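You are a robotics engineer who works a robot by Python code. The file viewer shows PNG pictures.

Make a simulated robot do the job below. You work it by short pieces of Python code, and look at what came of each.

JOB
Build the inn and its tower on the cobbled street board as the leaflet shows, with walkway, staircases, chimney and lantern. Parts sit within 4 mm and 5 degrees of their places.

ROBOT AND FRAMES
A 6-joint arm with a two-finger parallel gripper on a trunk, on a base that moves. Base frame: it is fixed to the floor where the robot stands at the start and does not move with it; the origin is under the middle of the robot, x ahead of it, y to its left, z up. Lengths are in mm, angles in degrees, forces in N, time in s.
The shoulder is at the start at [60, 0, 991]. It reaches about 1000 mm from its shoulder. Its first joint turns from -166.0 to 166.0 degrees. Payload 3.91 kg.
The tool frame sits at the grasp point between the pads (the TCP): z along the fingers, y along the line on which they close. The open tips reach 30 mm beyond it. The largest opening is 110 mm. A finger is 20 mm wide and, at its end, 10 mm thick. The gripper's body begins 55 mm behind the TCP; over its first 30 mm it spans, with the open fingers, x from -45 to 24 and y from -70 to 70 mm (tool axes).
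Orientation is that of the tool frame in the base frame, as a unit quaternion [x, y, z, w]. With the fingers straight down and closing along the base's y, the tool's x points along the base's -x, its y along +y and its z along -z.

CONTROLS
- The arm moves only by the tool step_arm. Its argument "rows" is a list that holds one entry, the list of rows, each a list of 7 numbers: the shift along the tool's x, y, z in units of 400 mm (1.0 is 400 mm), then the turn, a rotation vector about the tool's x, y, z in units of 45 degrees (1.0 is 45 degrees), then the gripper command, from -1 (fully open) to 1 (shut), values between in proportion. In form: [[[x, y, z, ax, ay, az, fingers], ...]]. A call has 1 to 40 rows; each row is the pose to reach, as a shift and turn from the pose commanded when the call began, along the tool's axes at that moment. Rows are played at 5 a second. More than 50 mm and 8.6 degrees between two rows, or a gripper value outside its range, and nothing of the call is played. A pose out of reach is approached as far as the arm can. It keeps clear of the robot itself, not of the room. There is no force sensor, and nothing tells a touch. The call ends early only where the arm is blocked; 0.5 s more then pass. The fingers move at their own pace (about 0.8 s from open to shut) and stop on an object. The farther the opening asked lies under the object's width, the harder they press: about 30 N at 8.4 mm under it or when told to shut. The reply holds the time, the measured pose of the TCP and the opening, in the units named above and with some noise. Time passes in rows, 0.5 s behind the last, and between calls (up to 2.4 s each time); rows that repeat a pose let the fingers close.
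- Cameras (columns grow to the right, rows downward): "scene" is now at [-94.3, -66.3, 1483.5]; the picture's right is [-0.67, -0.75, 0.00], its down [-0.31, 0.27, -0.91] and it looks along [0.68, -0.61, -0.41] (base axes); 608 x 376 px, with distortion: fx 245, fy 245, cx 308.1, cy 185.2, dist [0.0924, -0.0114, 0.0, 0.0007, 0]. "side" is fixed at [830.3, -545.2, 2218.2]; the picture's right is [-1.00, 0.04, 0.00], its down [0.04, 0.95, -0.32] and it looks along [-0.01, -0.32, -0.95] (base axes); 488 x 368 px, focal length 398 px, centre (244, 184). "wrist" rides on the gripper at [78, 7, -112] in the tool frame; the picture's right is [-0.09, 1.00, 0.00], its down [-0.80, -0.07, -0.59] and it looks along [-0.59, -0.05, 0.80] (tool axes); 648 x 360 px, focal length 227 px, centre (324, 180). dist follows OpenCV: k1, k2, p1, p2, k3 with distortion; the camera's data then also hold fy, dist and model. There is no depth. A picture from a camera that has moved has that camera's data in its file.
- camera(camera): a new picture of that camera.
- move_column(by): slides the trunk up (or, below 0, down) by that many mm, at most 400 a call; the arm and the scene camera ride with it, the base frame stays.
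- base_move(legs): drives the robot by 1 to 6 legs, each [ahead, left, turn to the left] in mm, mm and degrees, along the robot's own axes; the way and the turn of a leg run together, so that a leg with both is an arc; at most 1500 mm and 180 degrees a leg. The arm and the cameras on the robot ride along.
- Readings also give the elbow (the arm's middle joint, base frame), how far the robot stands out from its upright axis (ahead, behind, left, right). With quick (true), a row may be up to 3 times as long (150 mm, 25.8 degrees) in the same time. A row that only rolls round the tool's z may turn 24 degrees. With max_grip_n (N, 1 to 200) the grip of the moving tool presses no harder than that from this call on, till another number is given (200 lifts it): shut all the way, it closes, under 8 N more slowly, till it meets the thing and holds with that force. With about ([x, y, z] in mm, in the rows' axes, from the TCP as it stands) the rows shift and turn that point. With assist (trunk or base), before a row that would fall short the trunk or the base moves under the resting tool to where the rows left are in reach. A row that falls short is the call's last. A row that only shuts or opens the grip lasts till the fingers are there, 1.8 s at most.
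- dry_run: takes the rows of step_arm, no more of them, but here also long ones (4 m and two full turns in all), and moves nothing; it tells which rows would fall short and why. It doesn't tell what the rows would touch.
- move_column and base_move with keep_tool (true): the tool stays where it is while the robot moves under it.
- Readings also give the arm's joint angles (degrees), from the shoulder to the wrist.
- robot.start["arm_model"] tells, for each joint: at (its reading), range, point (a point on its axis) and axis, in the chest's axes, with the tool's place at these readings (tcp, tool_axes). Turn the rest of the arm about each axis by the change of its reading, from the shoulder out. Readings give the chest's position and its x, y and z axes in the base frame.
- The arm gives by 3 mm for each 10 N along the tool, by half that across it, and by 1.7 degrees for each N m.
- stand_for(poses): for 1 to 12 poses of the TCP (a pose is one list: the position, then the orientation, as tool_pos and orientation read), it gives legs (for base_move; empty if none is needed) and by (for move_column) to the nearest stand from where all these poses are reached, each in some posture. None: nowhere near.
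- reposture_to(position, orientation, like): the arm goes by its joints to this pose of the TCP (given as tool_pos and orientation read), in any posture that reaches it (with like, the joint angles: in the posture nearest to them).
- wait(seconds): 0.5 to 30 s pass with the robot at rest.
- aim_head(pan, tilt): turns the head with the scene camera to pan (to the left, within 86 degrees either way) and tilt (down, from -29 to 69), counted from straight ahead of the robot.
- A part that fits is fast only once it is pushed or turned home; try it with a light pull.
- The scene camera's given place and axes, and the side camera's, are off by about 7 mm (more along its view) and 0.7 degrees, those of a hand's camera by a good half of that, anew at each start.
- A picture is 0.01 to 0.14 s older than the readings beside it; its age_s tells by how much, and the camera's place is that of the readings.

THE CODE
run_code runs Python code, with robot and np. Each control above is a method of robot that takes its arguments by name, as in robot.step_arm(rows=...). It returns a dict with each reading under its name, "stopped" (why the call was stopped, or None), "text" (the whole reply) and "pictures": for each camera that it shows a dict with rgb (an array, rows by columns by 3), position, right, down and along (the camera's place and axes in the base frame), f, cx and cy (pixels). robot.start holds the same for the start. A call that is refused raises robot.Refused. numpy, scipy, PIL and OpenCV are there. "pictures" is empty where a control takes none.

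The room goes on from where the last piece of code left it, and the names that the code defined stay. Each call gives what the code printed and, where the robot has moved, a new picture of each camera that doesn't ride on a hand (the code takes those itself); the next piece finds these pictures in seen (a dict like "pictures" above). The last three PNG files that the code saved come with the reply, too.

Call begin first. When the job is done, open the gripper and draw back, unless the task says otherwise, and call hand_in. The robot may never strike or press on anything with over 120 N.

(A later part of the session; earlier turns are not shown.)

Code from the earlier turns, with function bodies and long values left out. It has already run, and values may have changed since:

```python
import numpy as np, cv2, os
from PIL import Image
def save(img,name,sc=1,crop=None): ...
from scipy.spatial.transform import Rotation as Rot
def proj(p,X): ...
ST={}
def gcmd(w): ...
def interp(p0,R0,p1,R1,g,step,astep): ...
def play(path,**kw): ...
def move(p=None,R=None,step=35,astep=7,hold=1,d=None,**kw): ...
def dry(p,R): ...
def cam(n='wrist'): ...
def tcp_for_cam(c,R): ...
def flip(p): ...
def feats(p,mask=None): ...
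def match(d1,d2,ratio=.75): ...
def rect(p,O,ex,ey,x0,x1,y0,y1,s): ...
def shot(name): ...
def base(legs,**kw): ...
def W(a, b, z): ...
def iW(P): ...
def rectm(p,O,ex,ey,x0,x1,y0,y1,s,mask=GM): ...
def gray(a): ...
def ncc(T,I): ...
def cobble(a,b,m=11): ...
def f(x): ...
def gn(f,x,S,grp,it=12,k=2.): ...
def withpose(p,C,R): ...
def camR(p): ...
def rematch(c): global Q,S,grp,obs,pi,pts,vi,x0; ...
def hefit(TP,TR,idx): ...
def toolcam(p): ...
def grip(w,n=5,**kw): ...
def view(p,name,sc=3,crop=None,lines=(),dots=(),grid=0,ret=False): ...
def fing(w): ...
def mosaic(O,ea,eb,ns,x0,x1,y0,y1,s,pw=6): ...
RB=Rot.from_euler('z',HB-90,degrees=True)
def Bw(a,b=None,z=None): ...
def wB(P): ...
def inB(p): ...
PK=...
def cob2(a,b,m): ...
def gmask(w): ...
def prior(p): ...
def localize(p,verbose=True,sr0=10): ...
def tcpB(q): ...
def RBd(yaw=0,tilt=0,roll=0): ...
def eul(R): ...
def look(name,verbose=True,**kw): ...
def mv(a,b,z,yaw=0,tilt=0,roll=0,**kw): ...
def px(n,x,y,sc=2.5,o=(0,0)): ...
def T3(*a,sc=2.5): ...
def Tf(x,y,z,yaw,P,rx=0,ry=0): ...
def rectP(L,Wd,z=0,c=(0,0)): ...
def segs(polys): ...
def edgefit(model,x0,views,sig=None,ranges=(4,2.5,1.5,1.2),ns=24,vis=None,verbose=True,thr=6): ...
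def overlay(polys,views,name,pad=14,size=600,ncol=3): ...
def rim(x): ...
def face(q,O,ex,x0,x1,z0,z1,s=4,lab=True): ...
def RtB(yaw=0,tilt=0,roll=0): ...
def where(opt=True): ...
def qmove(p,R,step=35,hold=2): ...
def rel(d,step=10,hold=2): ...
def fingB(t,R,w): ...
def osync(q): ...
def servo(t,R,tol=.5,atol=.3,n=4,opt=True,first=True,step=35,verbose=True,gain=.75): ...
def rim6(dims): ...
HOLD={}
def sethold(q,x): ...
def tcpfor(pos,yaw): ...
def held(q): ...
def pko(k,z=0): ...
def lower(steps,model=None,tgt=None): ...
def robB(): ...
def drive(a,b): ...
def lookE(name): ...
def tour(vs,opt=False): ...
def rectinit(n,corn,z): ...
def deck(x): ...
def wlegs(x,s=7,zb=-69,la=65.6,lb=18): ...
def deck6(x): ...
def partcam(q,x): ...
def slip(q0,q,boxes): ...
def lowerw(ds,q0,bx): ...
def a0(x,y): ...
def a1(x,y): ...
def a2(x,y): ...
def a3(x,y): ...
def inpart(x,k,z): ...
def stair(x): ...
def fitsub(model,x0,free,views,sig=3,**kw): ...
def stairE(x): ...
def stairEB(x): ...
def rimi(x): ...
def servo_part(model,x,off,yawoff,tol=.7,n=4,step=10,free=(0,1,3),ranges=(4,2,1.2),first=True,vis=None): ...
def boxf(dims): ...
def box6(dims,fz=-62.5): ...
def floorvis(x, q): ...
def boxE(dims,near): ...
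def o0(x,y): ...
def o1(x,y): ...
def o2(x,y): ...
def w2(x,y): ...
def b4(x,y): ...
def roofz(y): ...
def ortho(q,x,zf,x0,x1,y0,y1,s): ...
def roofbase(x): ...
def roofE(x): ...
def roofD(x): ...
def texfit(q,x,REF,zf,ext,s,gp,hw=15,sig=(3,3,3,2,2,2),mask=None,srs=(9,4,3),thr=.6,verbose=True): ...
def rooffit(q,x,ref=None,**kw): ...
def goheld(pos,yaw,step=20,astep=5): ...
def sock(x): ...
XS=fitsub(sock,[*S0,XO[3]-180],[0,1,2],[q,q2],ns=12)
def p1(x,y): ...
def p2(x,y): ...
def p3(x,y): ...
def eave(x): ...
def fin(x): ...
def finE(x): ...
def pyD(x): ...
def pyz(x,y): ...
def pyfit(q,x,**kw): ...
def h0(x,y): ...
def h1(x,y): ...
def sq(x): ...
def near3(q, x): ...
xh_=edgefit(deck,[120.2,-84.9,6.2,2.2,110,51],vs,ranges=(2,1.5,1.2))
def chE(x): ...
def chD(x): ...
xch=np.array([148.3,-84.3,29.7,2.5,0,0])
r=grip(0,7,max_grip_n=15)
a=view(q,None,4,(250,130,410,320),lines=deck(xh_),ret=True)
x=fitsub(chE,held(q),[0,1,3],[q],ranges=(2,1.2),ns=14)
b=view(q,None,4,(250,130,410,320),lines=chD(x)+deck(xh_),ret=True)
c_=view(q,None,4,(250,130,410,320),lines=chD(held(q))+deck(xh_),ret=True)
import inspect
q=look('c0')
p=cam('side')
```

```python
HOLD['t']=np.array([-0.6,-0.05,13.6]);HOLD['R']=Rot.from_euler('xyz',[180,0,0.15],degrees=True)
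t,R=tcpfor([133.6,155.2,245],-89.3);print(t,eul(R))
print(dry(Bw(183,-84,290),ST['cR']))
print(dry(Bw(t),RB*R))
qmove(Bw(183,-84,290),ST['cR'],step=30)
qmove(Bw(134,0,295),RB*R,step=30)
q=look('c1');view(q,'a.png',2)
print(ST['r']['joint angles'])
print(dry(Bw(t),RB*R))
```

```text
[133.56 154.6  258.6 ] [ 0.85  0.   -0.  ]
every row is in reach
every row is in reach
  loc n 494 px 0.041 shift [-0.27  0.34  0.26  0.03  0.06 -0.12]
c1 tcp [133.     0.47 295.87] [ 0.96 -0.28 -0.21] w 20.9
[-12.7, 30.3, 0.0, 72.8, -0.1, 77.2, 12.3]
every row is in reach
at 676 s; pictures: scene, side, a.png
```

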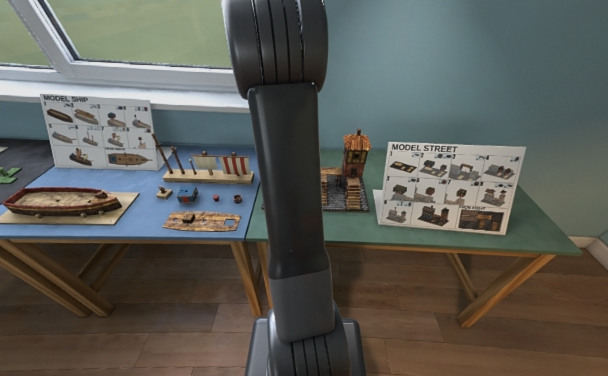

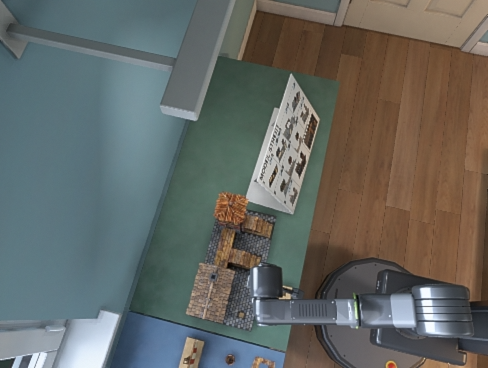

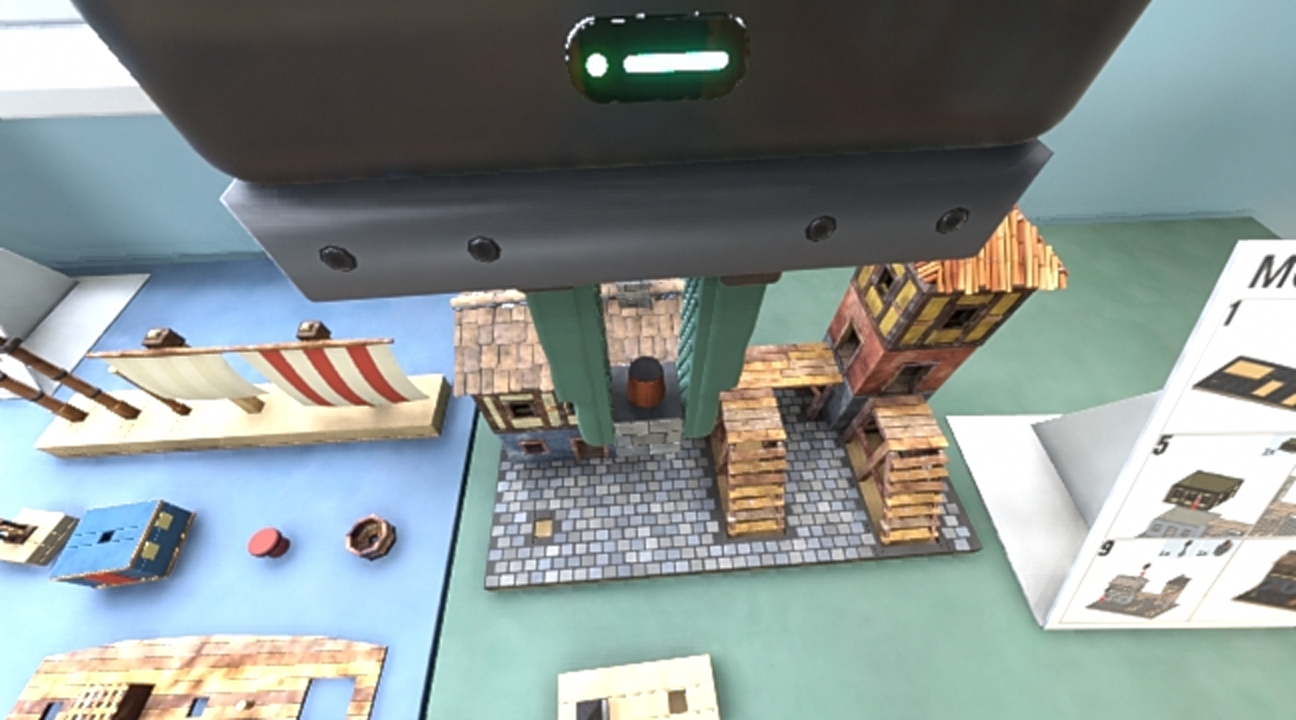

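```python
t,R=tcpfor([133.6,155.2,262],-89.3)
qmove(Bw(134,154,295),RB*R,step=25)
qmove(Bw(t),RB*R,step=12)
q=look('c2');print(held(q))
view(q,'a.png',2)
view(q,'b.png',10,(280,165,370,275),lines=sock(XS)+[(l,(0,255,0)) for l in chD(held(q))],grid=10)
view(q,'c.png',10,(280,165,370,275),grid=10)
```

```text
loc n 178 px 0.053 shift [-0.08 -0.16  0.59 -0.02 -0.04 -0.06]
c2 tcp [132.34 156.39 275.15] [ 1.02 -0.33 -0.31] w 20.9
[132.46 156.91 261.54 -89.13   0.31  -0.33]
at 679 s; pictures: scene, side, a.png, b.png, c.png
```

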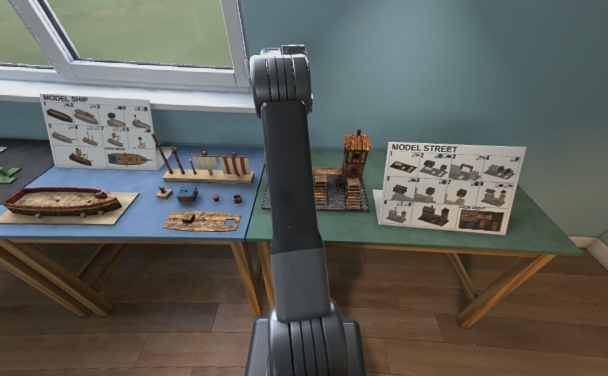

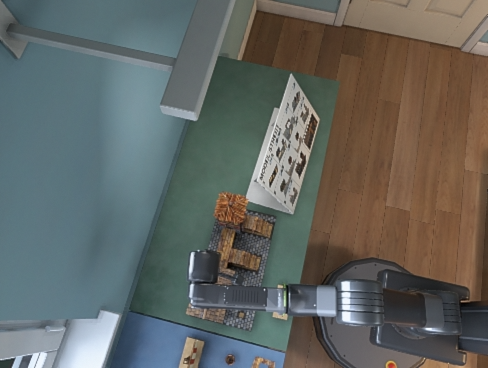

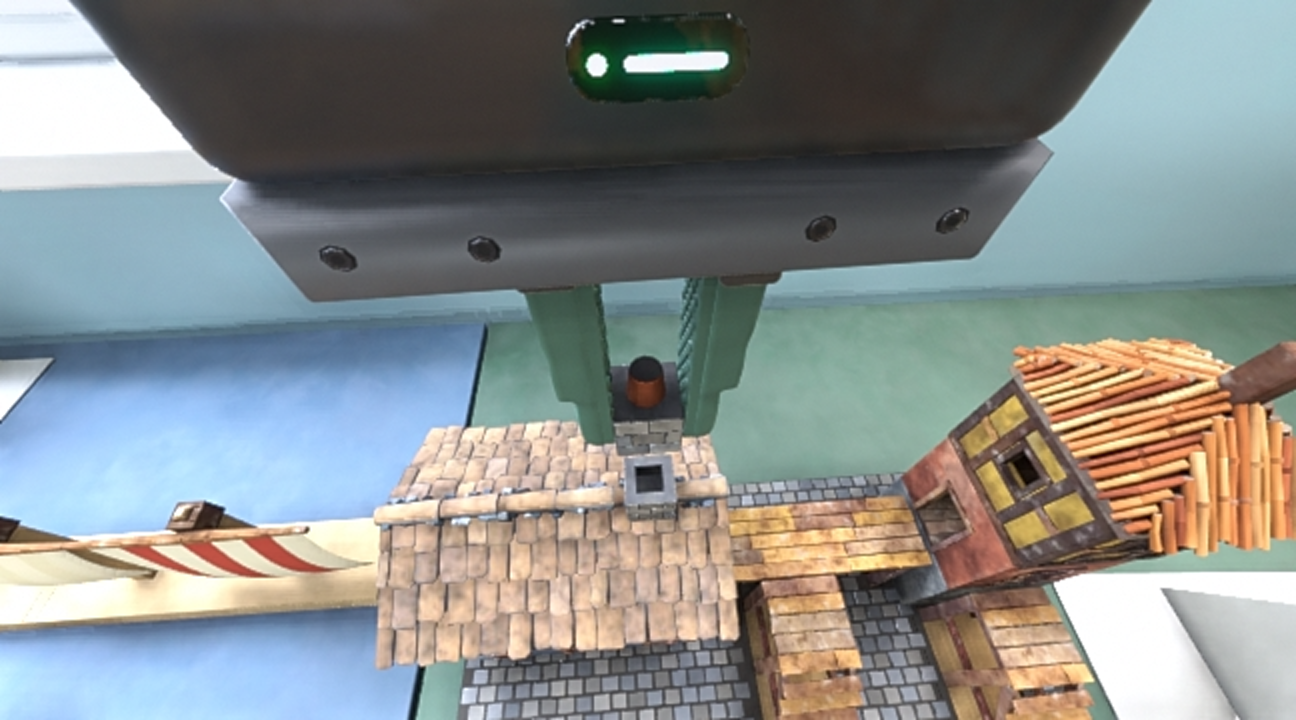

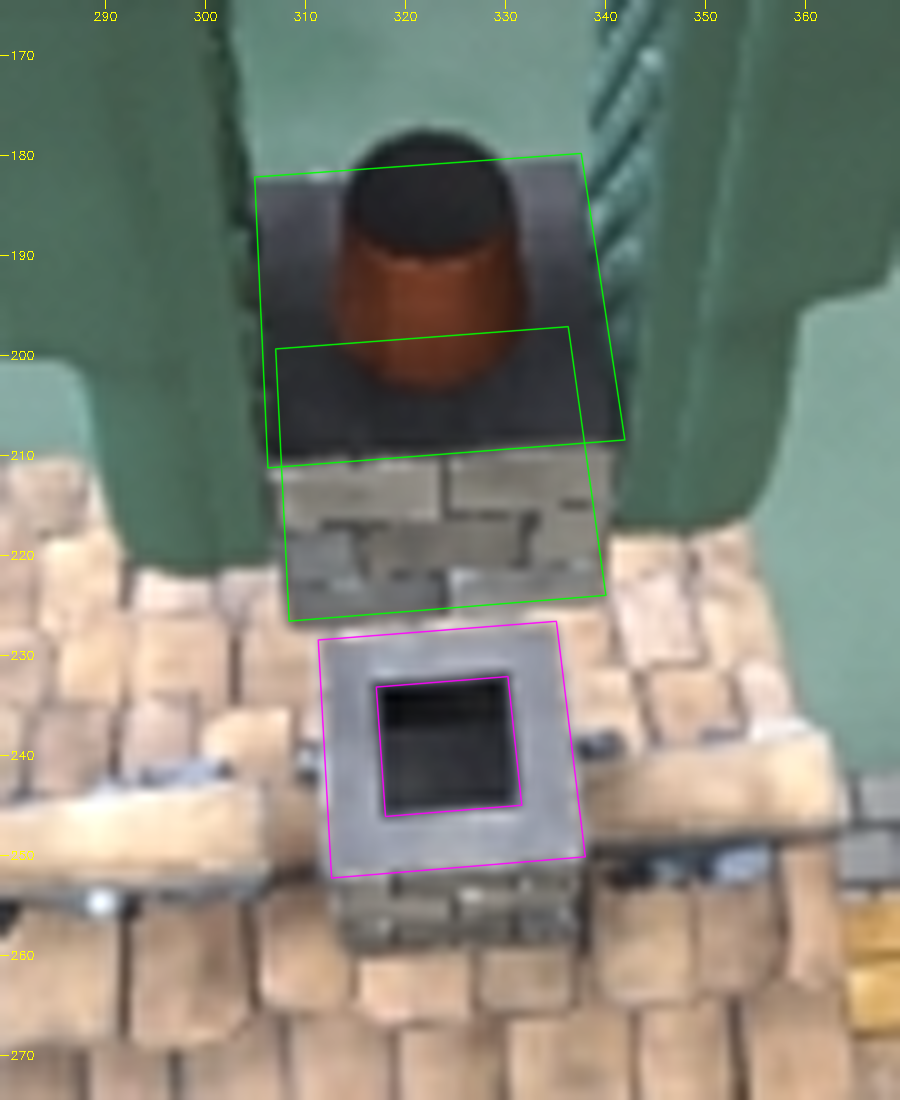

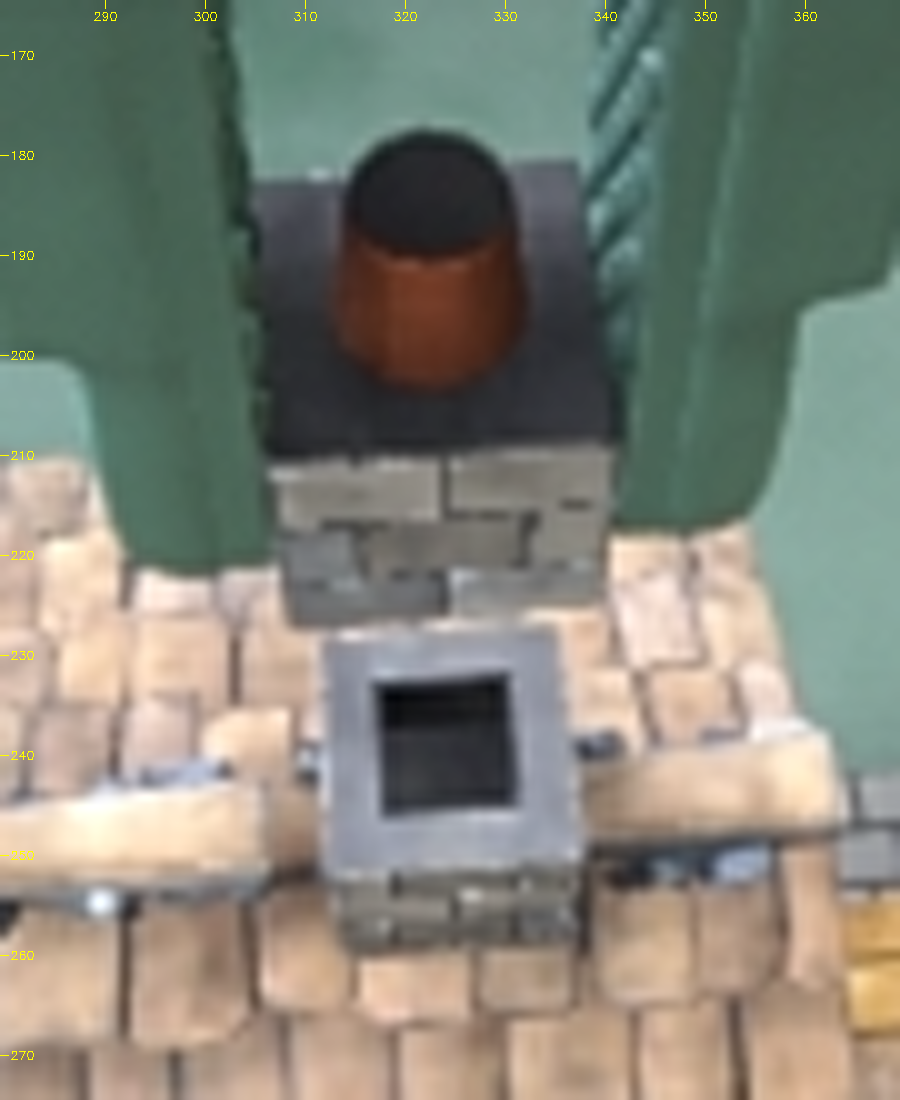

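```python
xs=fitsub(sock,XS,[0,1,3],[q],ns=10,ranges=(1.5,1.2))
t,R=tcpfor([133.55,155.25,229],-89.3)
osync(q)
q=servo(t,R,tol=.4,atol=.3,n=5,step=8)
print(held(q),q['ok'])
Q['c3']=q
view(q,'b.png',10,(280,165,370,275),lines=sock(XS)+[(l,(0,255,0)) for l in chD(held(q))],grid=10)
view(q,'c.png',10,(280,165,370,275),grid=10)
```

```text
fit [133.5  155.24  -0.53] n [75] med px 0.21
  servo0 e [ 0.18  0.33 -0.88] [-0.17 -0.2   0.34] opt
  servo5 e [-0.44 -0.19 -0.58] [ 0.04 -0.09 -0.17] opt
[133.97 155.43 229.58 -89.13  -0.09  -0.04] True
at 684 s; pictures: scene, side, b.png, c.png
```

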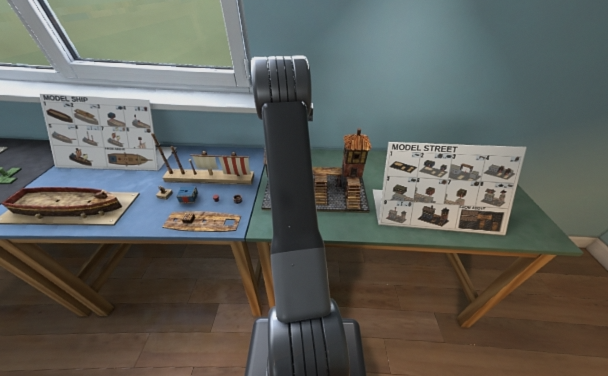

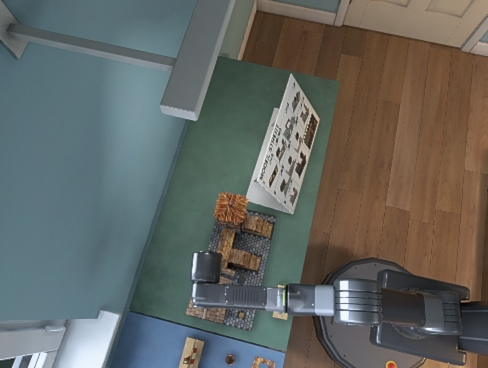

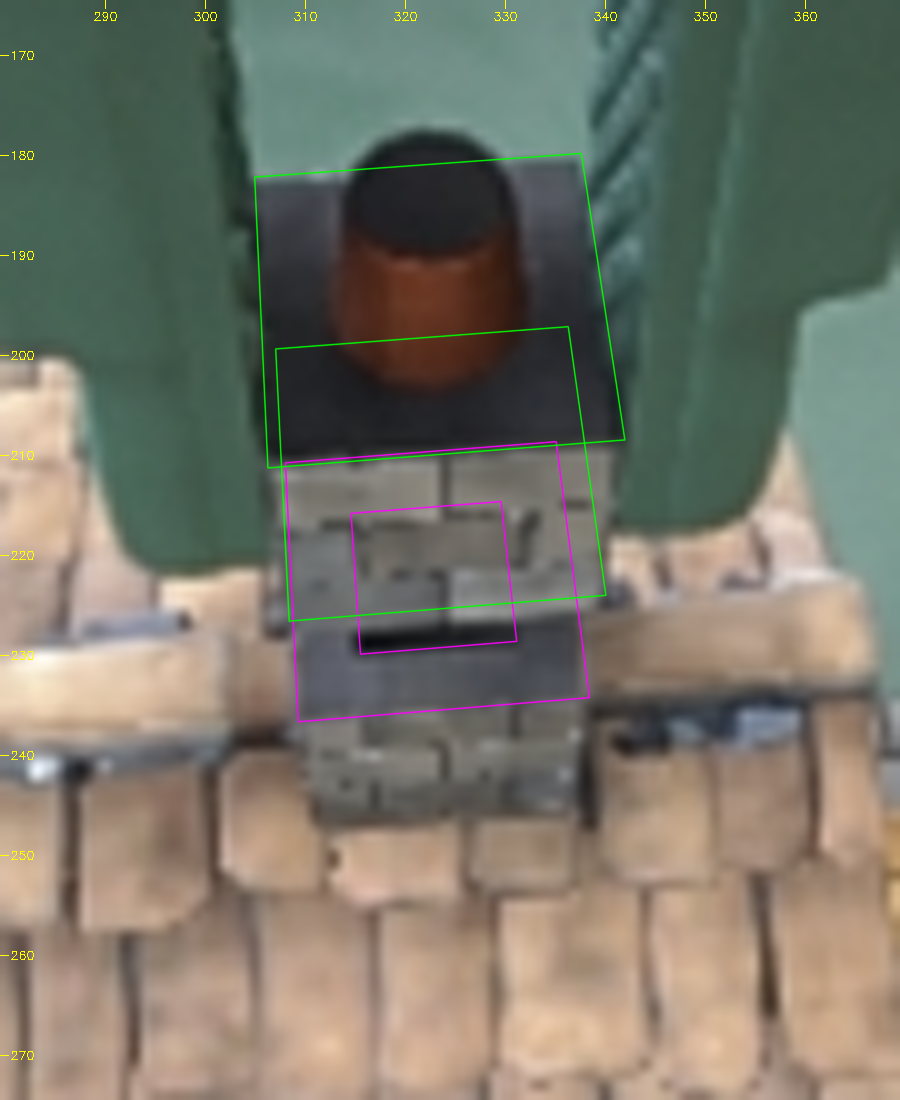

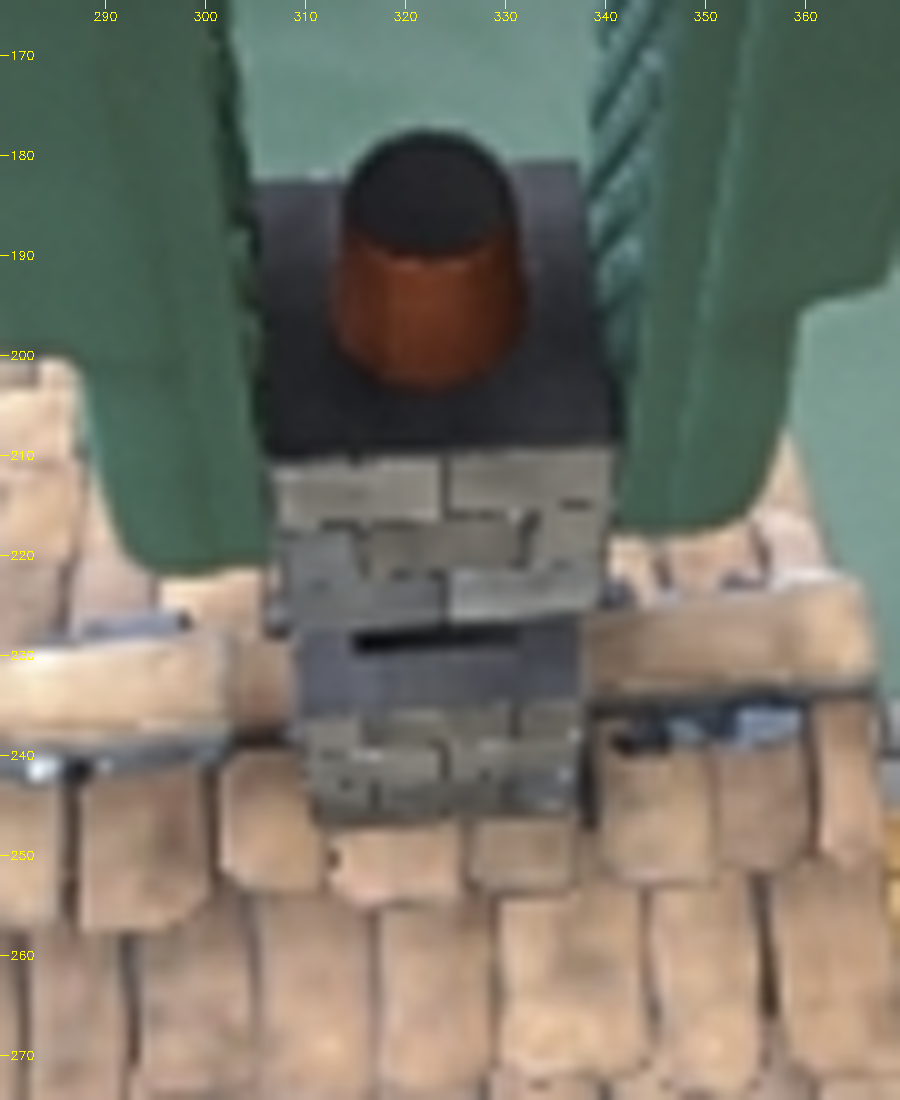

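```python
q0=q;bx=[(324,218,8),(323,192,9)]
tgt=np.array([133.55,155.3])
def downto(tgt,zend,q,q0,bx,dz=2,gain=.6,lag=1.6):
    while True:
        h=held(q);e=tgt-h[:2];d=min(dz,h[2]-zend)
        if d<.3:return q
        zc=wB(ST['cp'])[2]
        q=lowerw([(e[0]*gain,e[1]*gain,-d)],q0,bx)
        if q['tb'][2]-wB(ST['cp'])[2]>lag:print('lagging');return q
q=downto(tgt,217,q,q0,bx)
view(q,'c.png',10,(280,165,370,275),grid=10)
```

```text
cmd z 241.18 tcp z 240.86 held [133.65 154.69 227.26 -89.13  -0.12  -0.04] slip [array([ 0.01, -0.02]), array([ 0., -0.])]
cmd z 239.18 tcp z 238.20 held [133.39 155.37 224.6  -89.12  -0.17  -0.04] slip [array([ 0.  , -0.05]), array([ 0.03, -0.  ])]
cmd z 237.18 tcp z 236.18 held [133.53 155.32 222.58 -89.15  -0.12  -0.  ] slip [array([ 0.  , -0.05]), array([ 0.03, -0.01])]
cmd z 235.18 tcp z 234.13 held [133.46 156.04 220.53 -89.1   -0.16  -0.02] slip [array([-0.  , -0.05]), array([ 0.03, -0.01])]
cmd z 233.18 tcp z 232.58 held [134.23 155.26 218.98 -89.12  -0.15   0.03] slip [array([ 0.  , -0.04]), array([ 0.03, -0.01])]
cmd z 231.20 tcp z 229.76 held [132.63 155.75 216.16 -89.16  -0.04  -0.09] slip [array([ 0.02, -0.06]), array([ 0.03, -0.03])]
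at 689 s; pictures: scene, side, c.png
```

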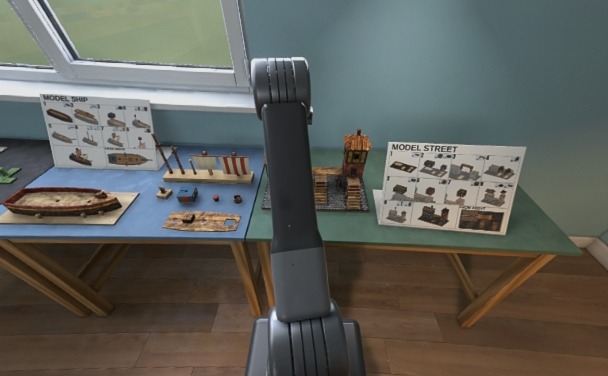

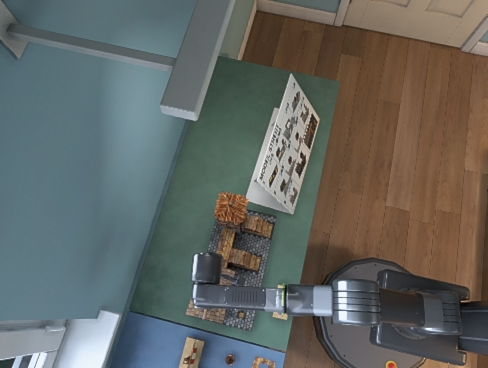

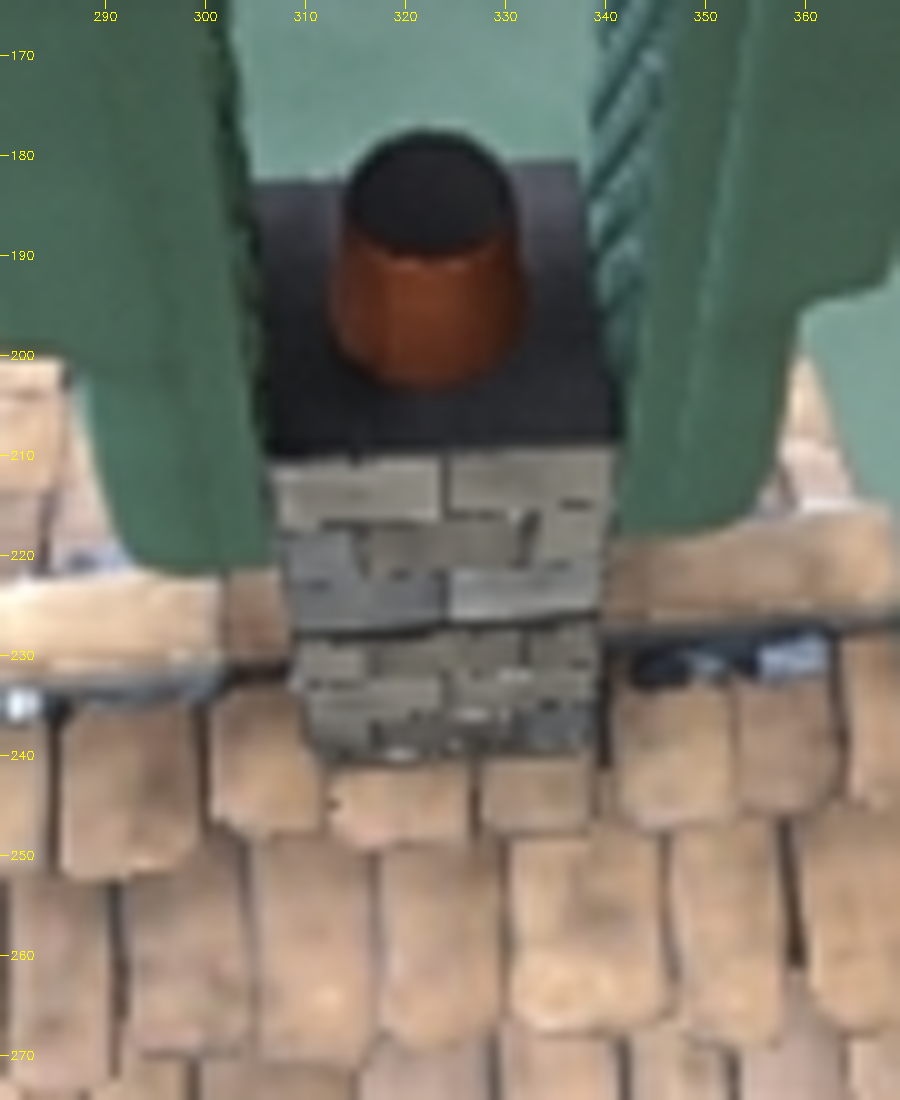

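```python
q=lowerw([(0.4,-0.2,-1.5),1.5,1.3,1.2],q0,bx)
view(q,'c.png',10,(280,165,370,275),grid=10)
```

```text
cmd z 229.70 tcp z 228.61 held [133.1  155.73 215.   -89.13  -0.06  -0.1 ] slip [array([ 0.01, -0.05]), array([ 0.03, -0.02])]
cmd z 228.20 tcp z 227.55 held [133.07 155.58 213.95 -89.14  -0.06  -0.03] slip [array([ 0.02, -0.04]), array([ 0.04, -0.03])]
cmd z 226.90 tcp z 227.46 held [133.05 155.68 213.86 -89.14  -0.01   0.03] slip [array([ 0.02, -0.03]), array([ 0.04, -0.03])]
cmd z 225.70 tcp z 227.35 held [133.07 155.68 213.76 -89.15   0.01   0.1 ] slip [array([ 0.02, -0.03]), array([ 0.04, -0.03])]
at 691 s; pictures: scene, side, c.png
```

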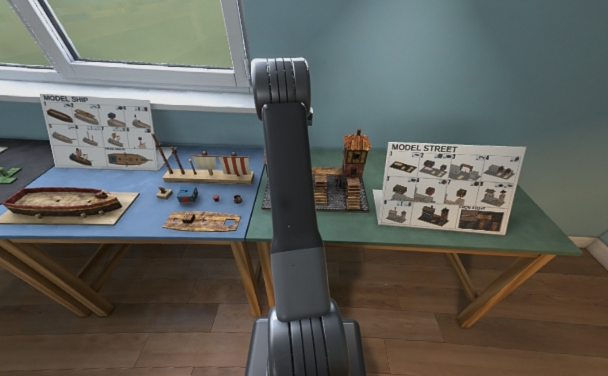

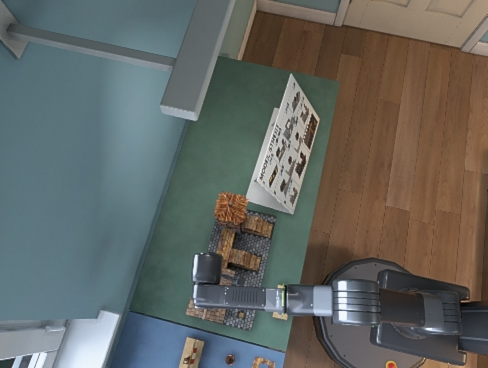

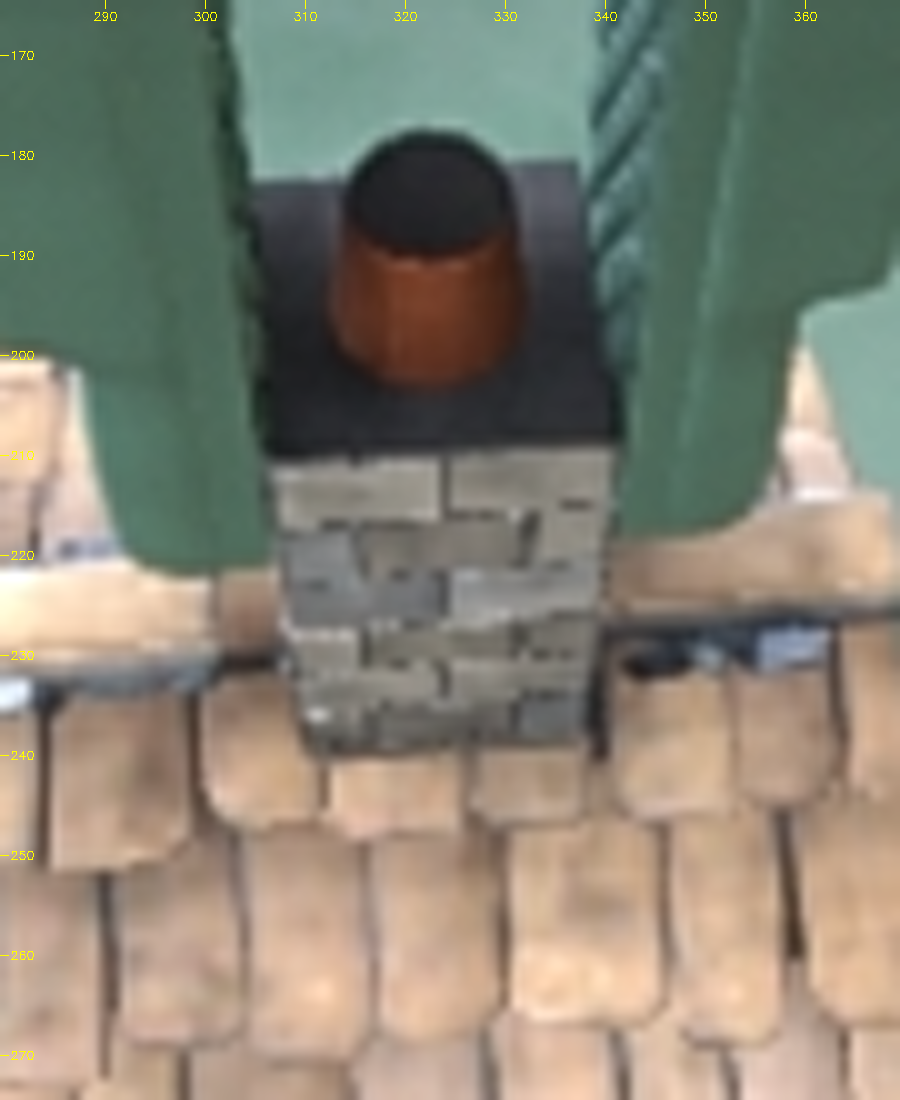

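```python
rel([0,0,1.0],step=2,hold=1)
grip(42,6)
q=look('c4');view(q,'b.png',10,(280,165,370,275),grid=10)
rel([0,0,30],step=8);rel([0,0,40],step=20)
q=look('c5');view(q,'a.png',2)
view(q,'c.png',10,(280,185,370,285),lines=[(l,(0,255,0)) for l in chE([133.1,155.6,214,0.8,0,0])],grid=10)
```

```text
loc n 147 px 0.058 shift [-0.74 -0.01 -0.05 -0.07 -0.05  0.04]
c4 tcp [132.26 154.87 224.73] [ 1.    0.04 -0.04] w 42.4
  loc n 180 px 0.059 shift [-0.54  0.62  0.89 -0.   -0.05  0.05]
c5 tcp [132.71 154.99 293.97] [ 1.02 -0.   -0.05] w 42.4
at 695 s; pictures: scene, side, b.png, a.png, c.png
```

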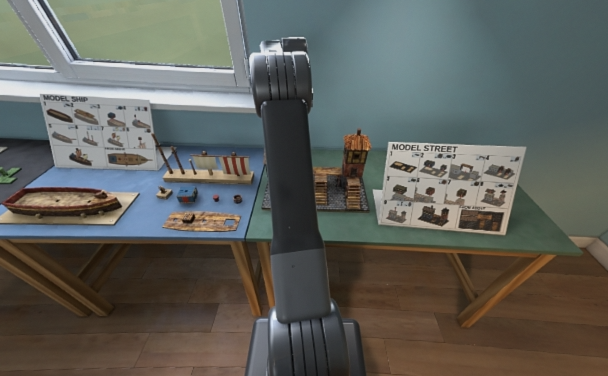

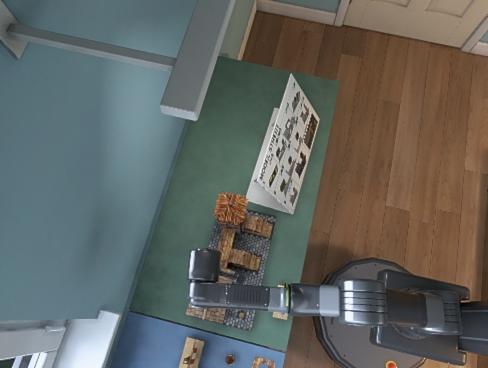

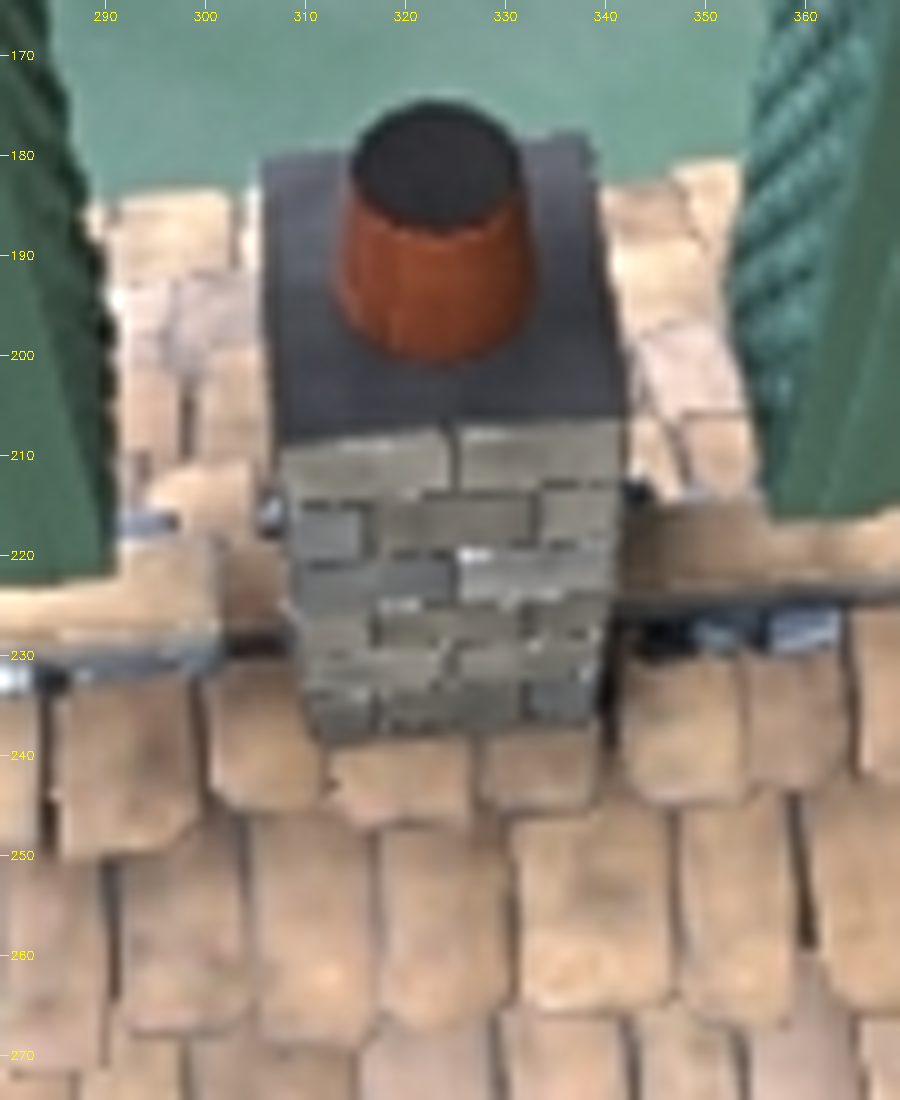

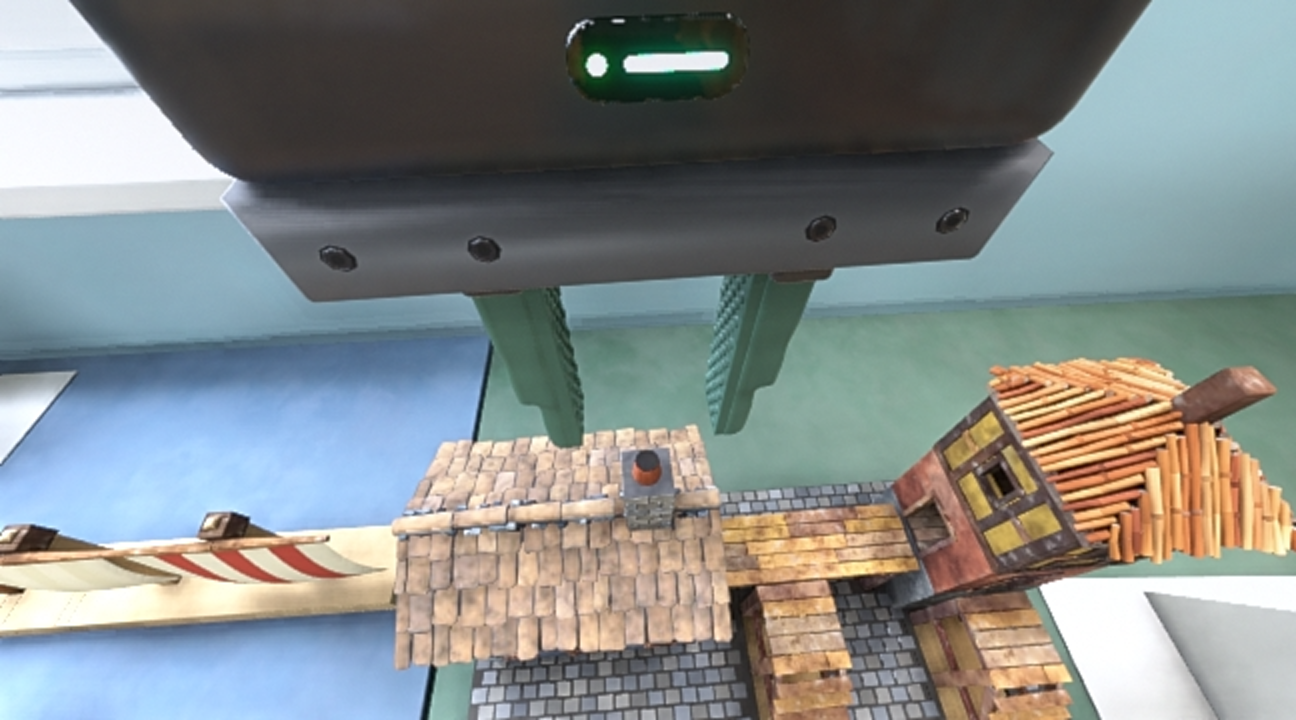

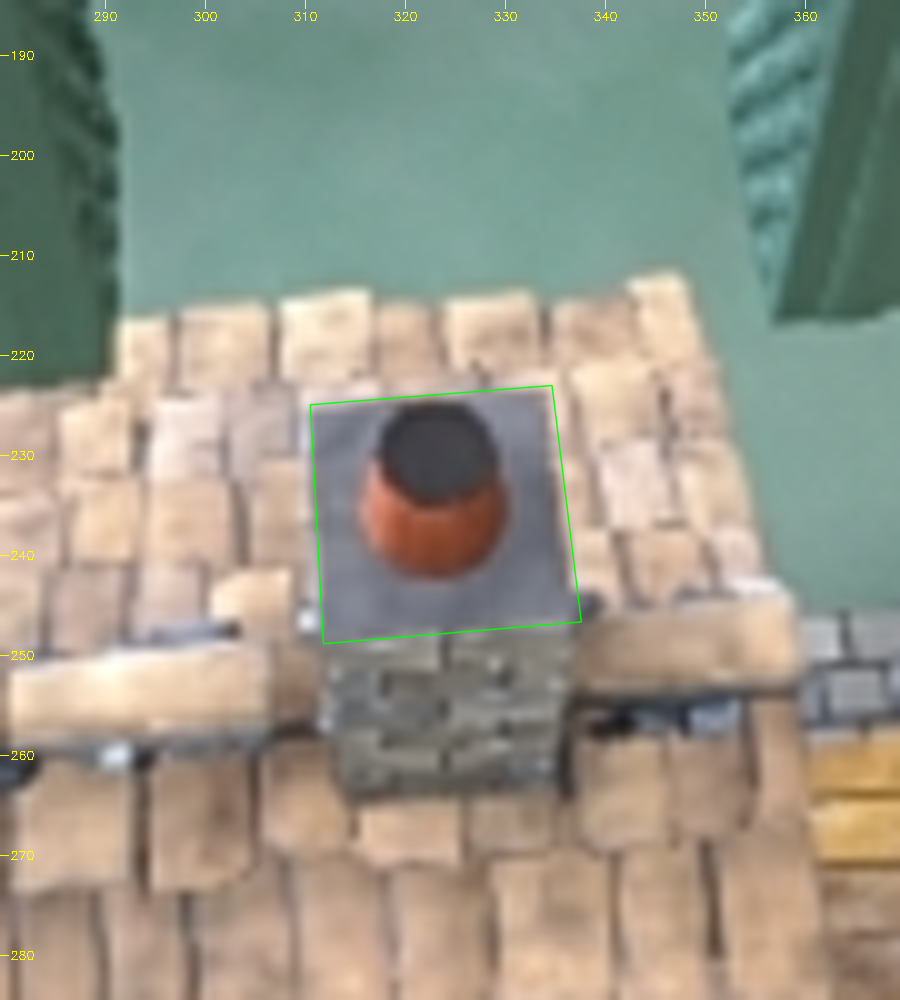

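```python
qmove(Bw(110,-60,290),RBd(2.5),step=35)
tour([('l0',(92,-86,150,2.5,0)),('l1',(92,-100,125,2.5,0)),('l2',(100,-86,125,92.5,0))],opt=True)
ims=[]
for n in ['l0','l1','l2']:
    q=Q[n];u=proj(q,np.array([[92.2,-86.1,40.]]))[0]
    ims.append(view(q,'',9,(int(u[0])-25,int(u[1])-45,int(u[0])+25,int(u[1])+45),grid=10,ret=True))
Image.fromarray(np.hstack(ims)).save('a.png')
view(Q['l1'],'b.png',2)
```

```text
loc n 219 px 0.044 shift [ 0.73 -0.69 -0.09  0.06 -0.1   0.07]
l0 tcp [ 91.37 -88.63 150.57] [ 2.07 -0.3  -0.03] w 42.4
l0 [ 91.37 -88.63 150.57] [-20.5, 32.2, 0.0, 97.6, 0.2, 50.4, 18.9]
  loc n 127 px 0.044 shift [ 1.28  0.25  0.51  0.03 -0.1   0.07]
l1 tcp [  93.12 -100.93  125.03] [ 2.08 -0.33 -0.02] w 42.4
l1 [  93.12 -100.93  125.03] [-20.9, 33.9, 0.0, 100.8, 0.2, 45.5, 19.3]
  loc n 311 px 0.037 shift [ 0.53 -1.66  0.46  0.28  0.06 -0.02]
l2 tcp [ 98.51 -86.84 124.64] [92.31  0.03 -0.12] w 42.4
l2 [ 98.51 -86.84 124.64] [-19.5, 35.0, 0.0, 98.7, 0.2, 46.3, -72.4]
at 702 s; pictures: scene, side, a.png, b.png
```

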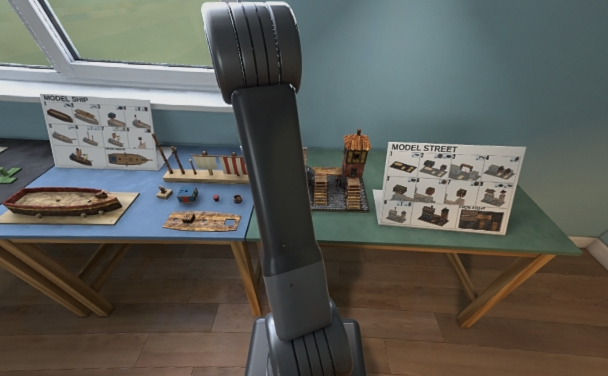

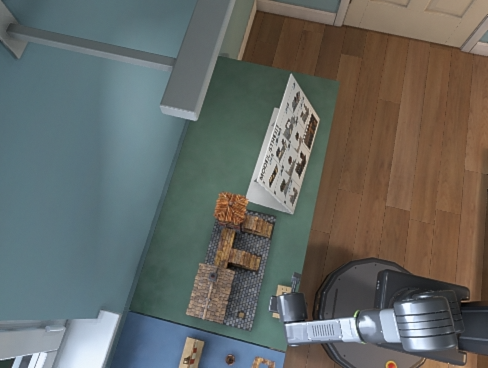

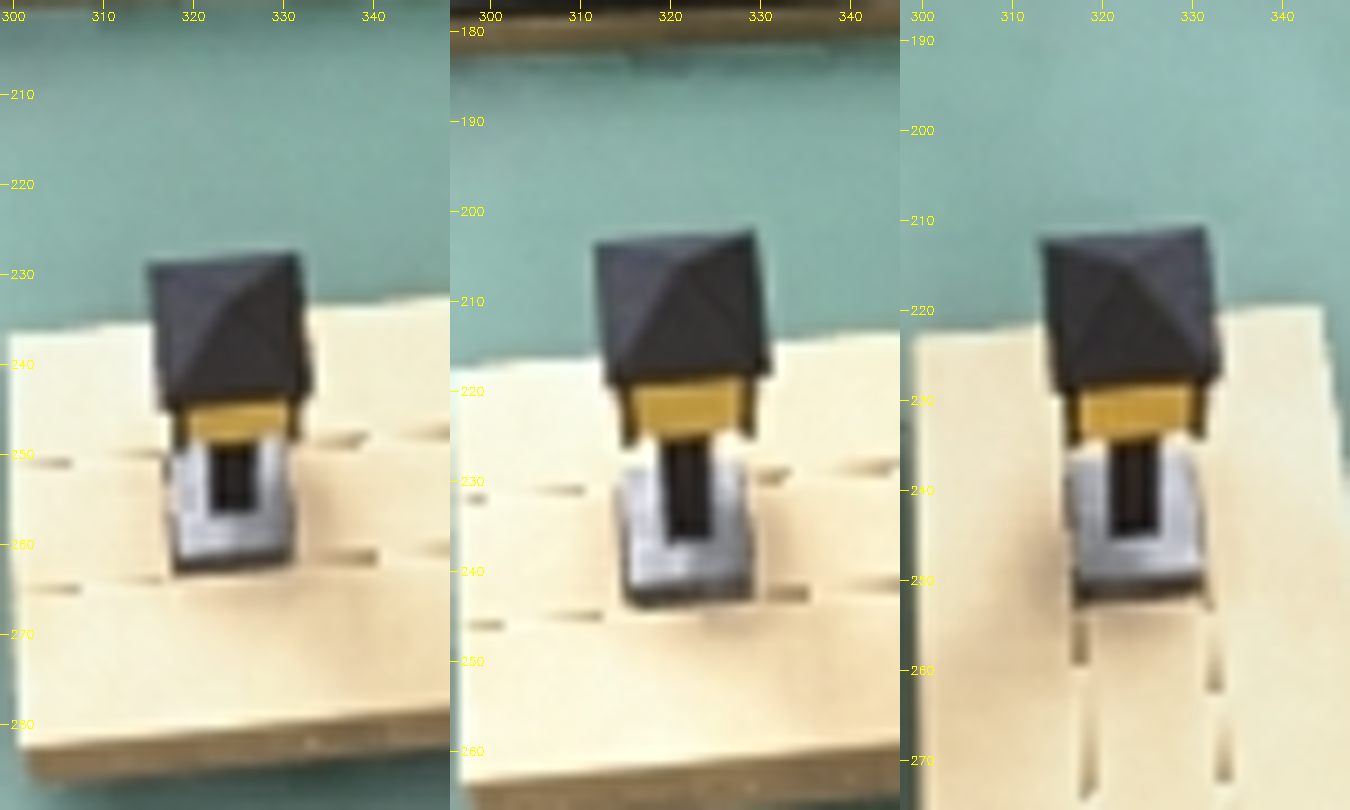

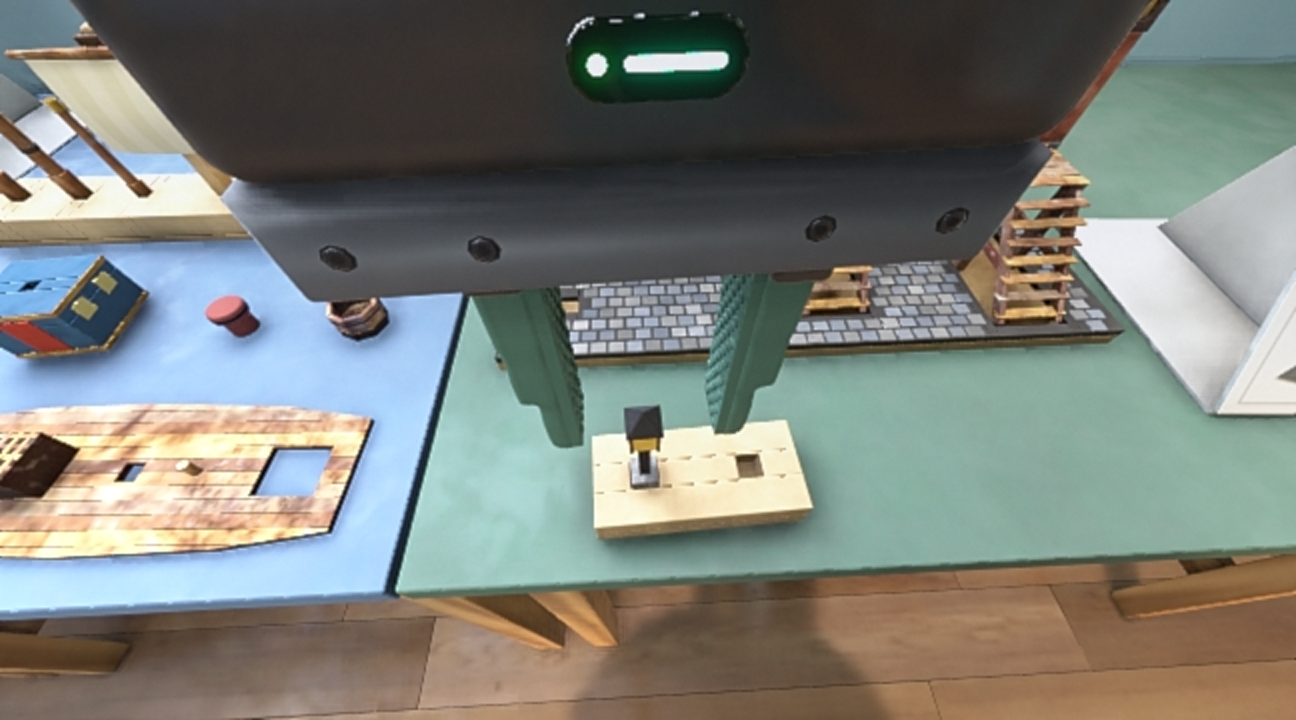

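```python
vs=[Q[n] for n in ['l0','l1','l2']]
def capm(x):return [Tf(x[0],x[1],x[2],x[3],rectP(x[4],x[4]))]
xc=edgefit(capm,[92.2,-86.1,64,2.5,15.5],vs,ranges=(2,1.5,1.2),ns=10)
xf=edgefit(capm,[92.2,-86.1,12.7,2.5,14],vs,ranges=(1.5,1.2,1.0),ns=10)
ims=[]
for q in vs:
    u=proj(q,np.array([[92.2,-86.1,40.]]))[0]
    L=capm(xc)+[(l,(0,255,0)) for l in capm(xf)]+[(l,(0,255,255)) for l in capm([xf[0],xf[1],6.1,xf[3],xf[4]])]
    ims.append(view(q,'',9,(int(u[0])-25,int(u[1])-45,int(u[0])+25,int(u[1])+45),lines=L,grid=10,ret=True))
Image.fromarray(np.hstack(ims)).save('a.png')
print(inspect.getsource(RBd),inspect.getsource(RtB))
print(RtB(2.5,20).as_matrix())
print(PK['lan'])
```

```text
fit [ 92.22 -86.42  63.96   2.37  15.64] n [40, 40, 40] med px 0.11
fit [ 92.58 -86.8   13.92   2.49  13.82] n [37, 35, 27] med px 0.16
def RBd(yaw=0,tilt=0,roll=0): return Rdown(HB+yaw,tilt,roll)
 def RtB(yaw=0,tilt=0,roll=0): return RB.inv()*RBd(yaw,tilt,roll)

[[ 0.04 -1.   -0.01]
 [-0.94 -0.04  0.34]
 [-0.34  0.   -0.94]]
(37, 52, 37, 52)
at 702 s; pictures: a.png
```

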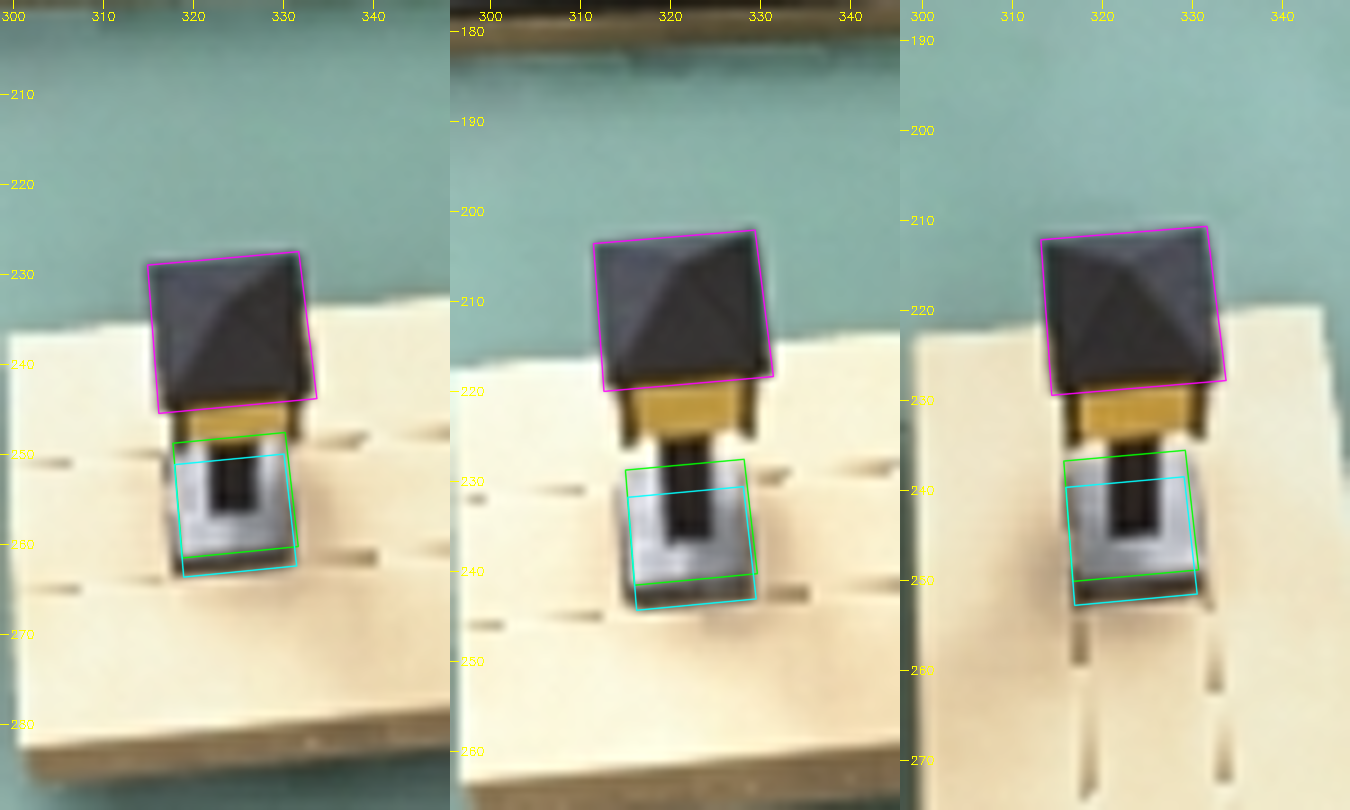

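```python
C=np.array([92.25,-86.35,64.]);RL=RtB(2.4,20);tl=C-RL.apply([0,0,15.])
print(tl,dry(Bw(tl+[0,0,50]),RB*RL),dry(Bw(tl),RB*RL))
# reach at the target
RT=RtB(0,20);print(dry(Bw(np.array([44.5,44.5,60])-RT.apply([0,0,15.])),RB*RT))
qmove(Bw(tl+[0,0,65]),RB*RL,step=25)
q=servo(tl+[0,0,35],RL,tol=.6,atol=.35,n=3,step=15)
Q['l3']=q
view(q,'a.png',2,lines=capm(xc))
u=proj(q,np.array([[92.2,-86.1,40.]]))[0]
view(q,'b.png',9,(int(u[0])-45,int(u[1])-50,int(u[0])+45,int(u[1])+50),grid=10,lines=capm(xc)+capm(xf))
```

```text
[ 92.46 -91.48  78.1 ] every row is in reach every row is in reach
every row is in reach
  servo0 e [1.7  0.75 1.66] [ 0.38 -0.14  0.11] opt
  servo3 e [-0.01  0.17 -0.34] [ 0.06 -0.11  0.02] opt
at 709 s; pictures: scene, side, a.png, b.png
```

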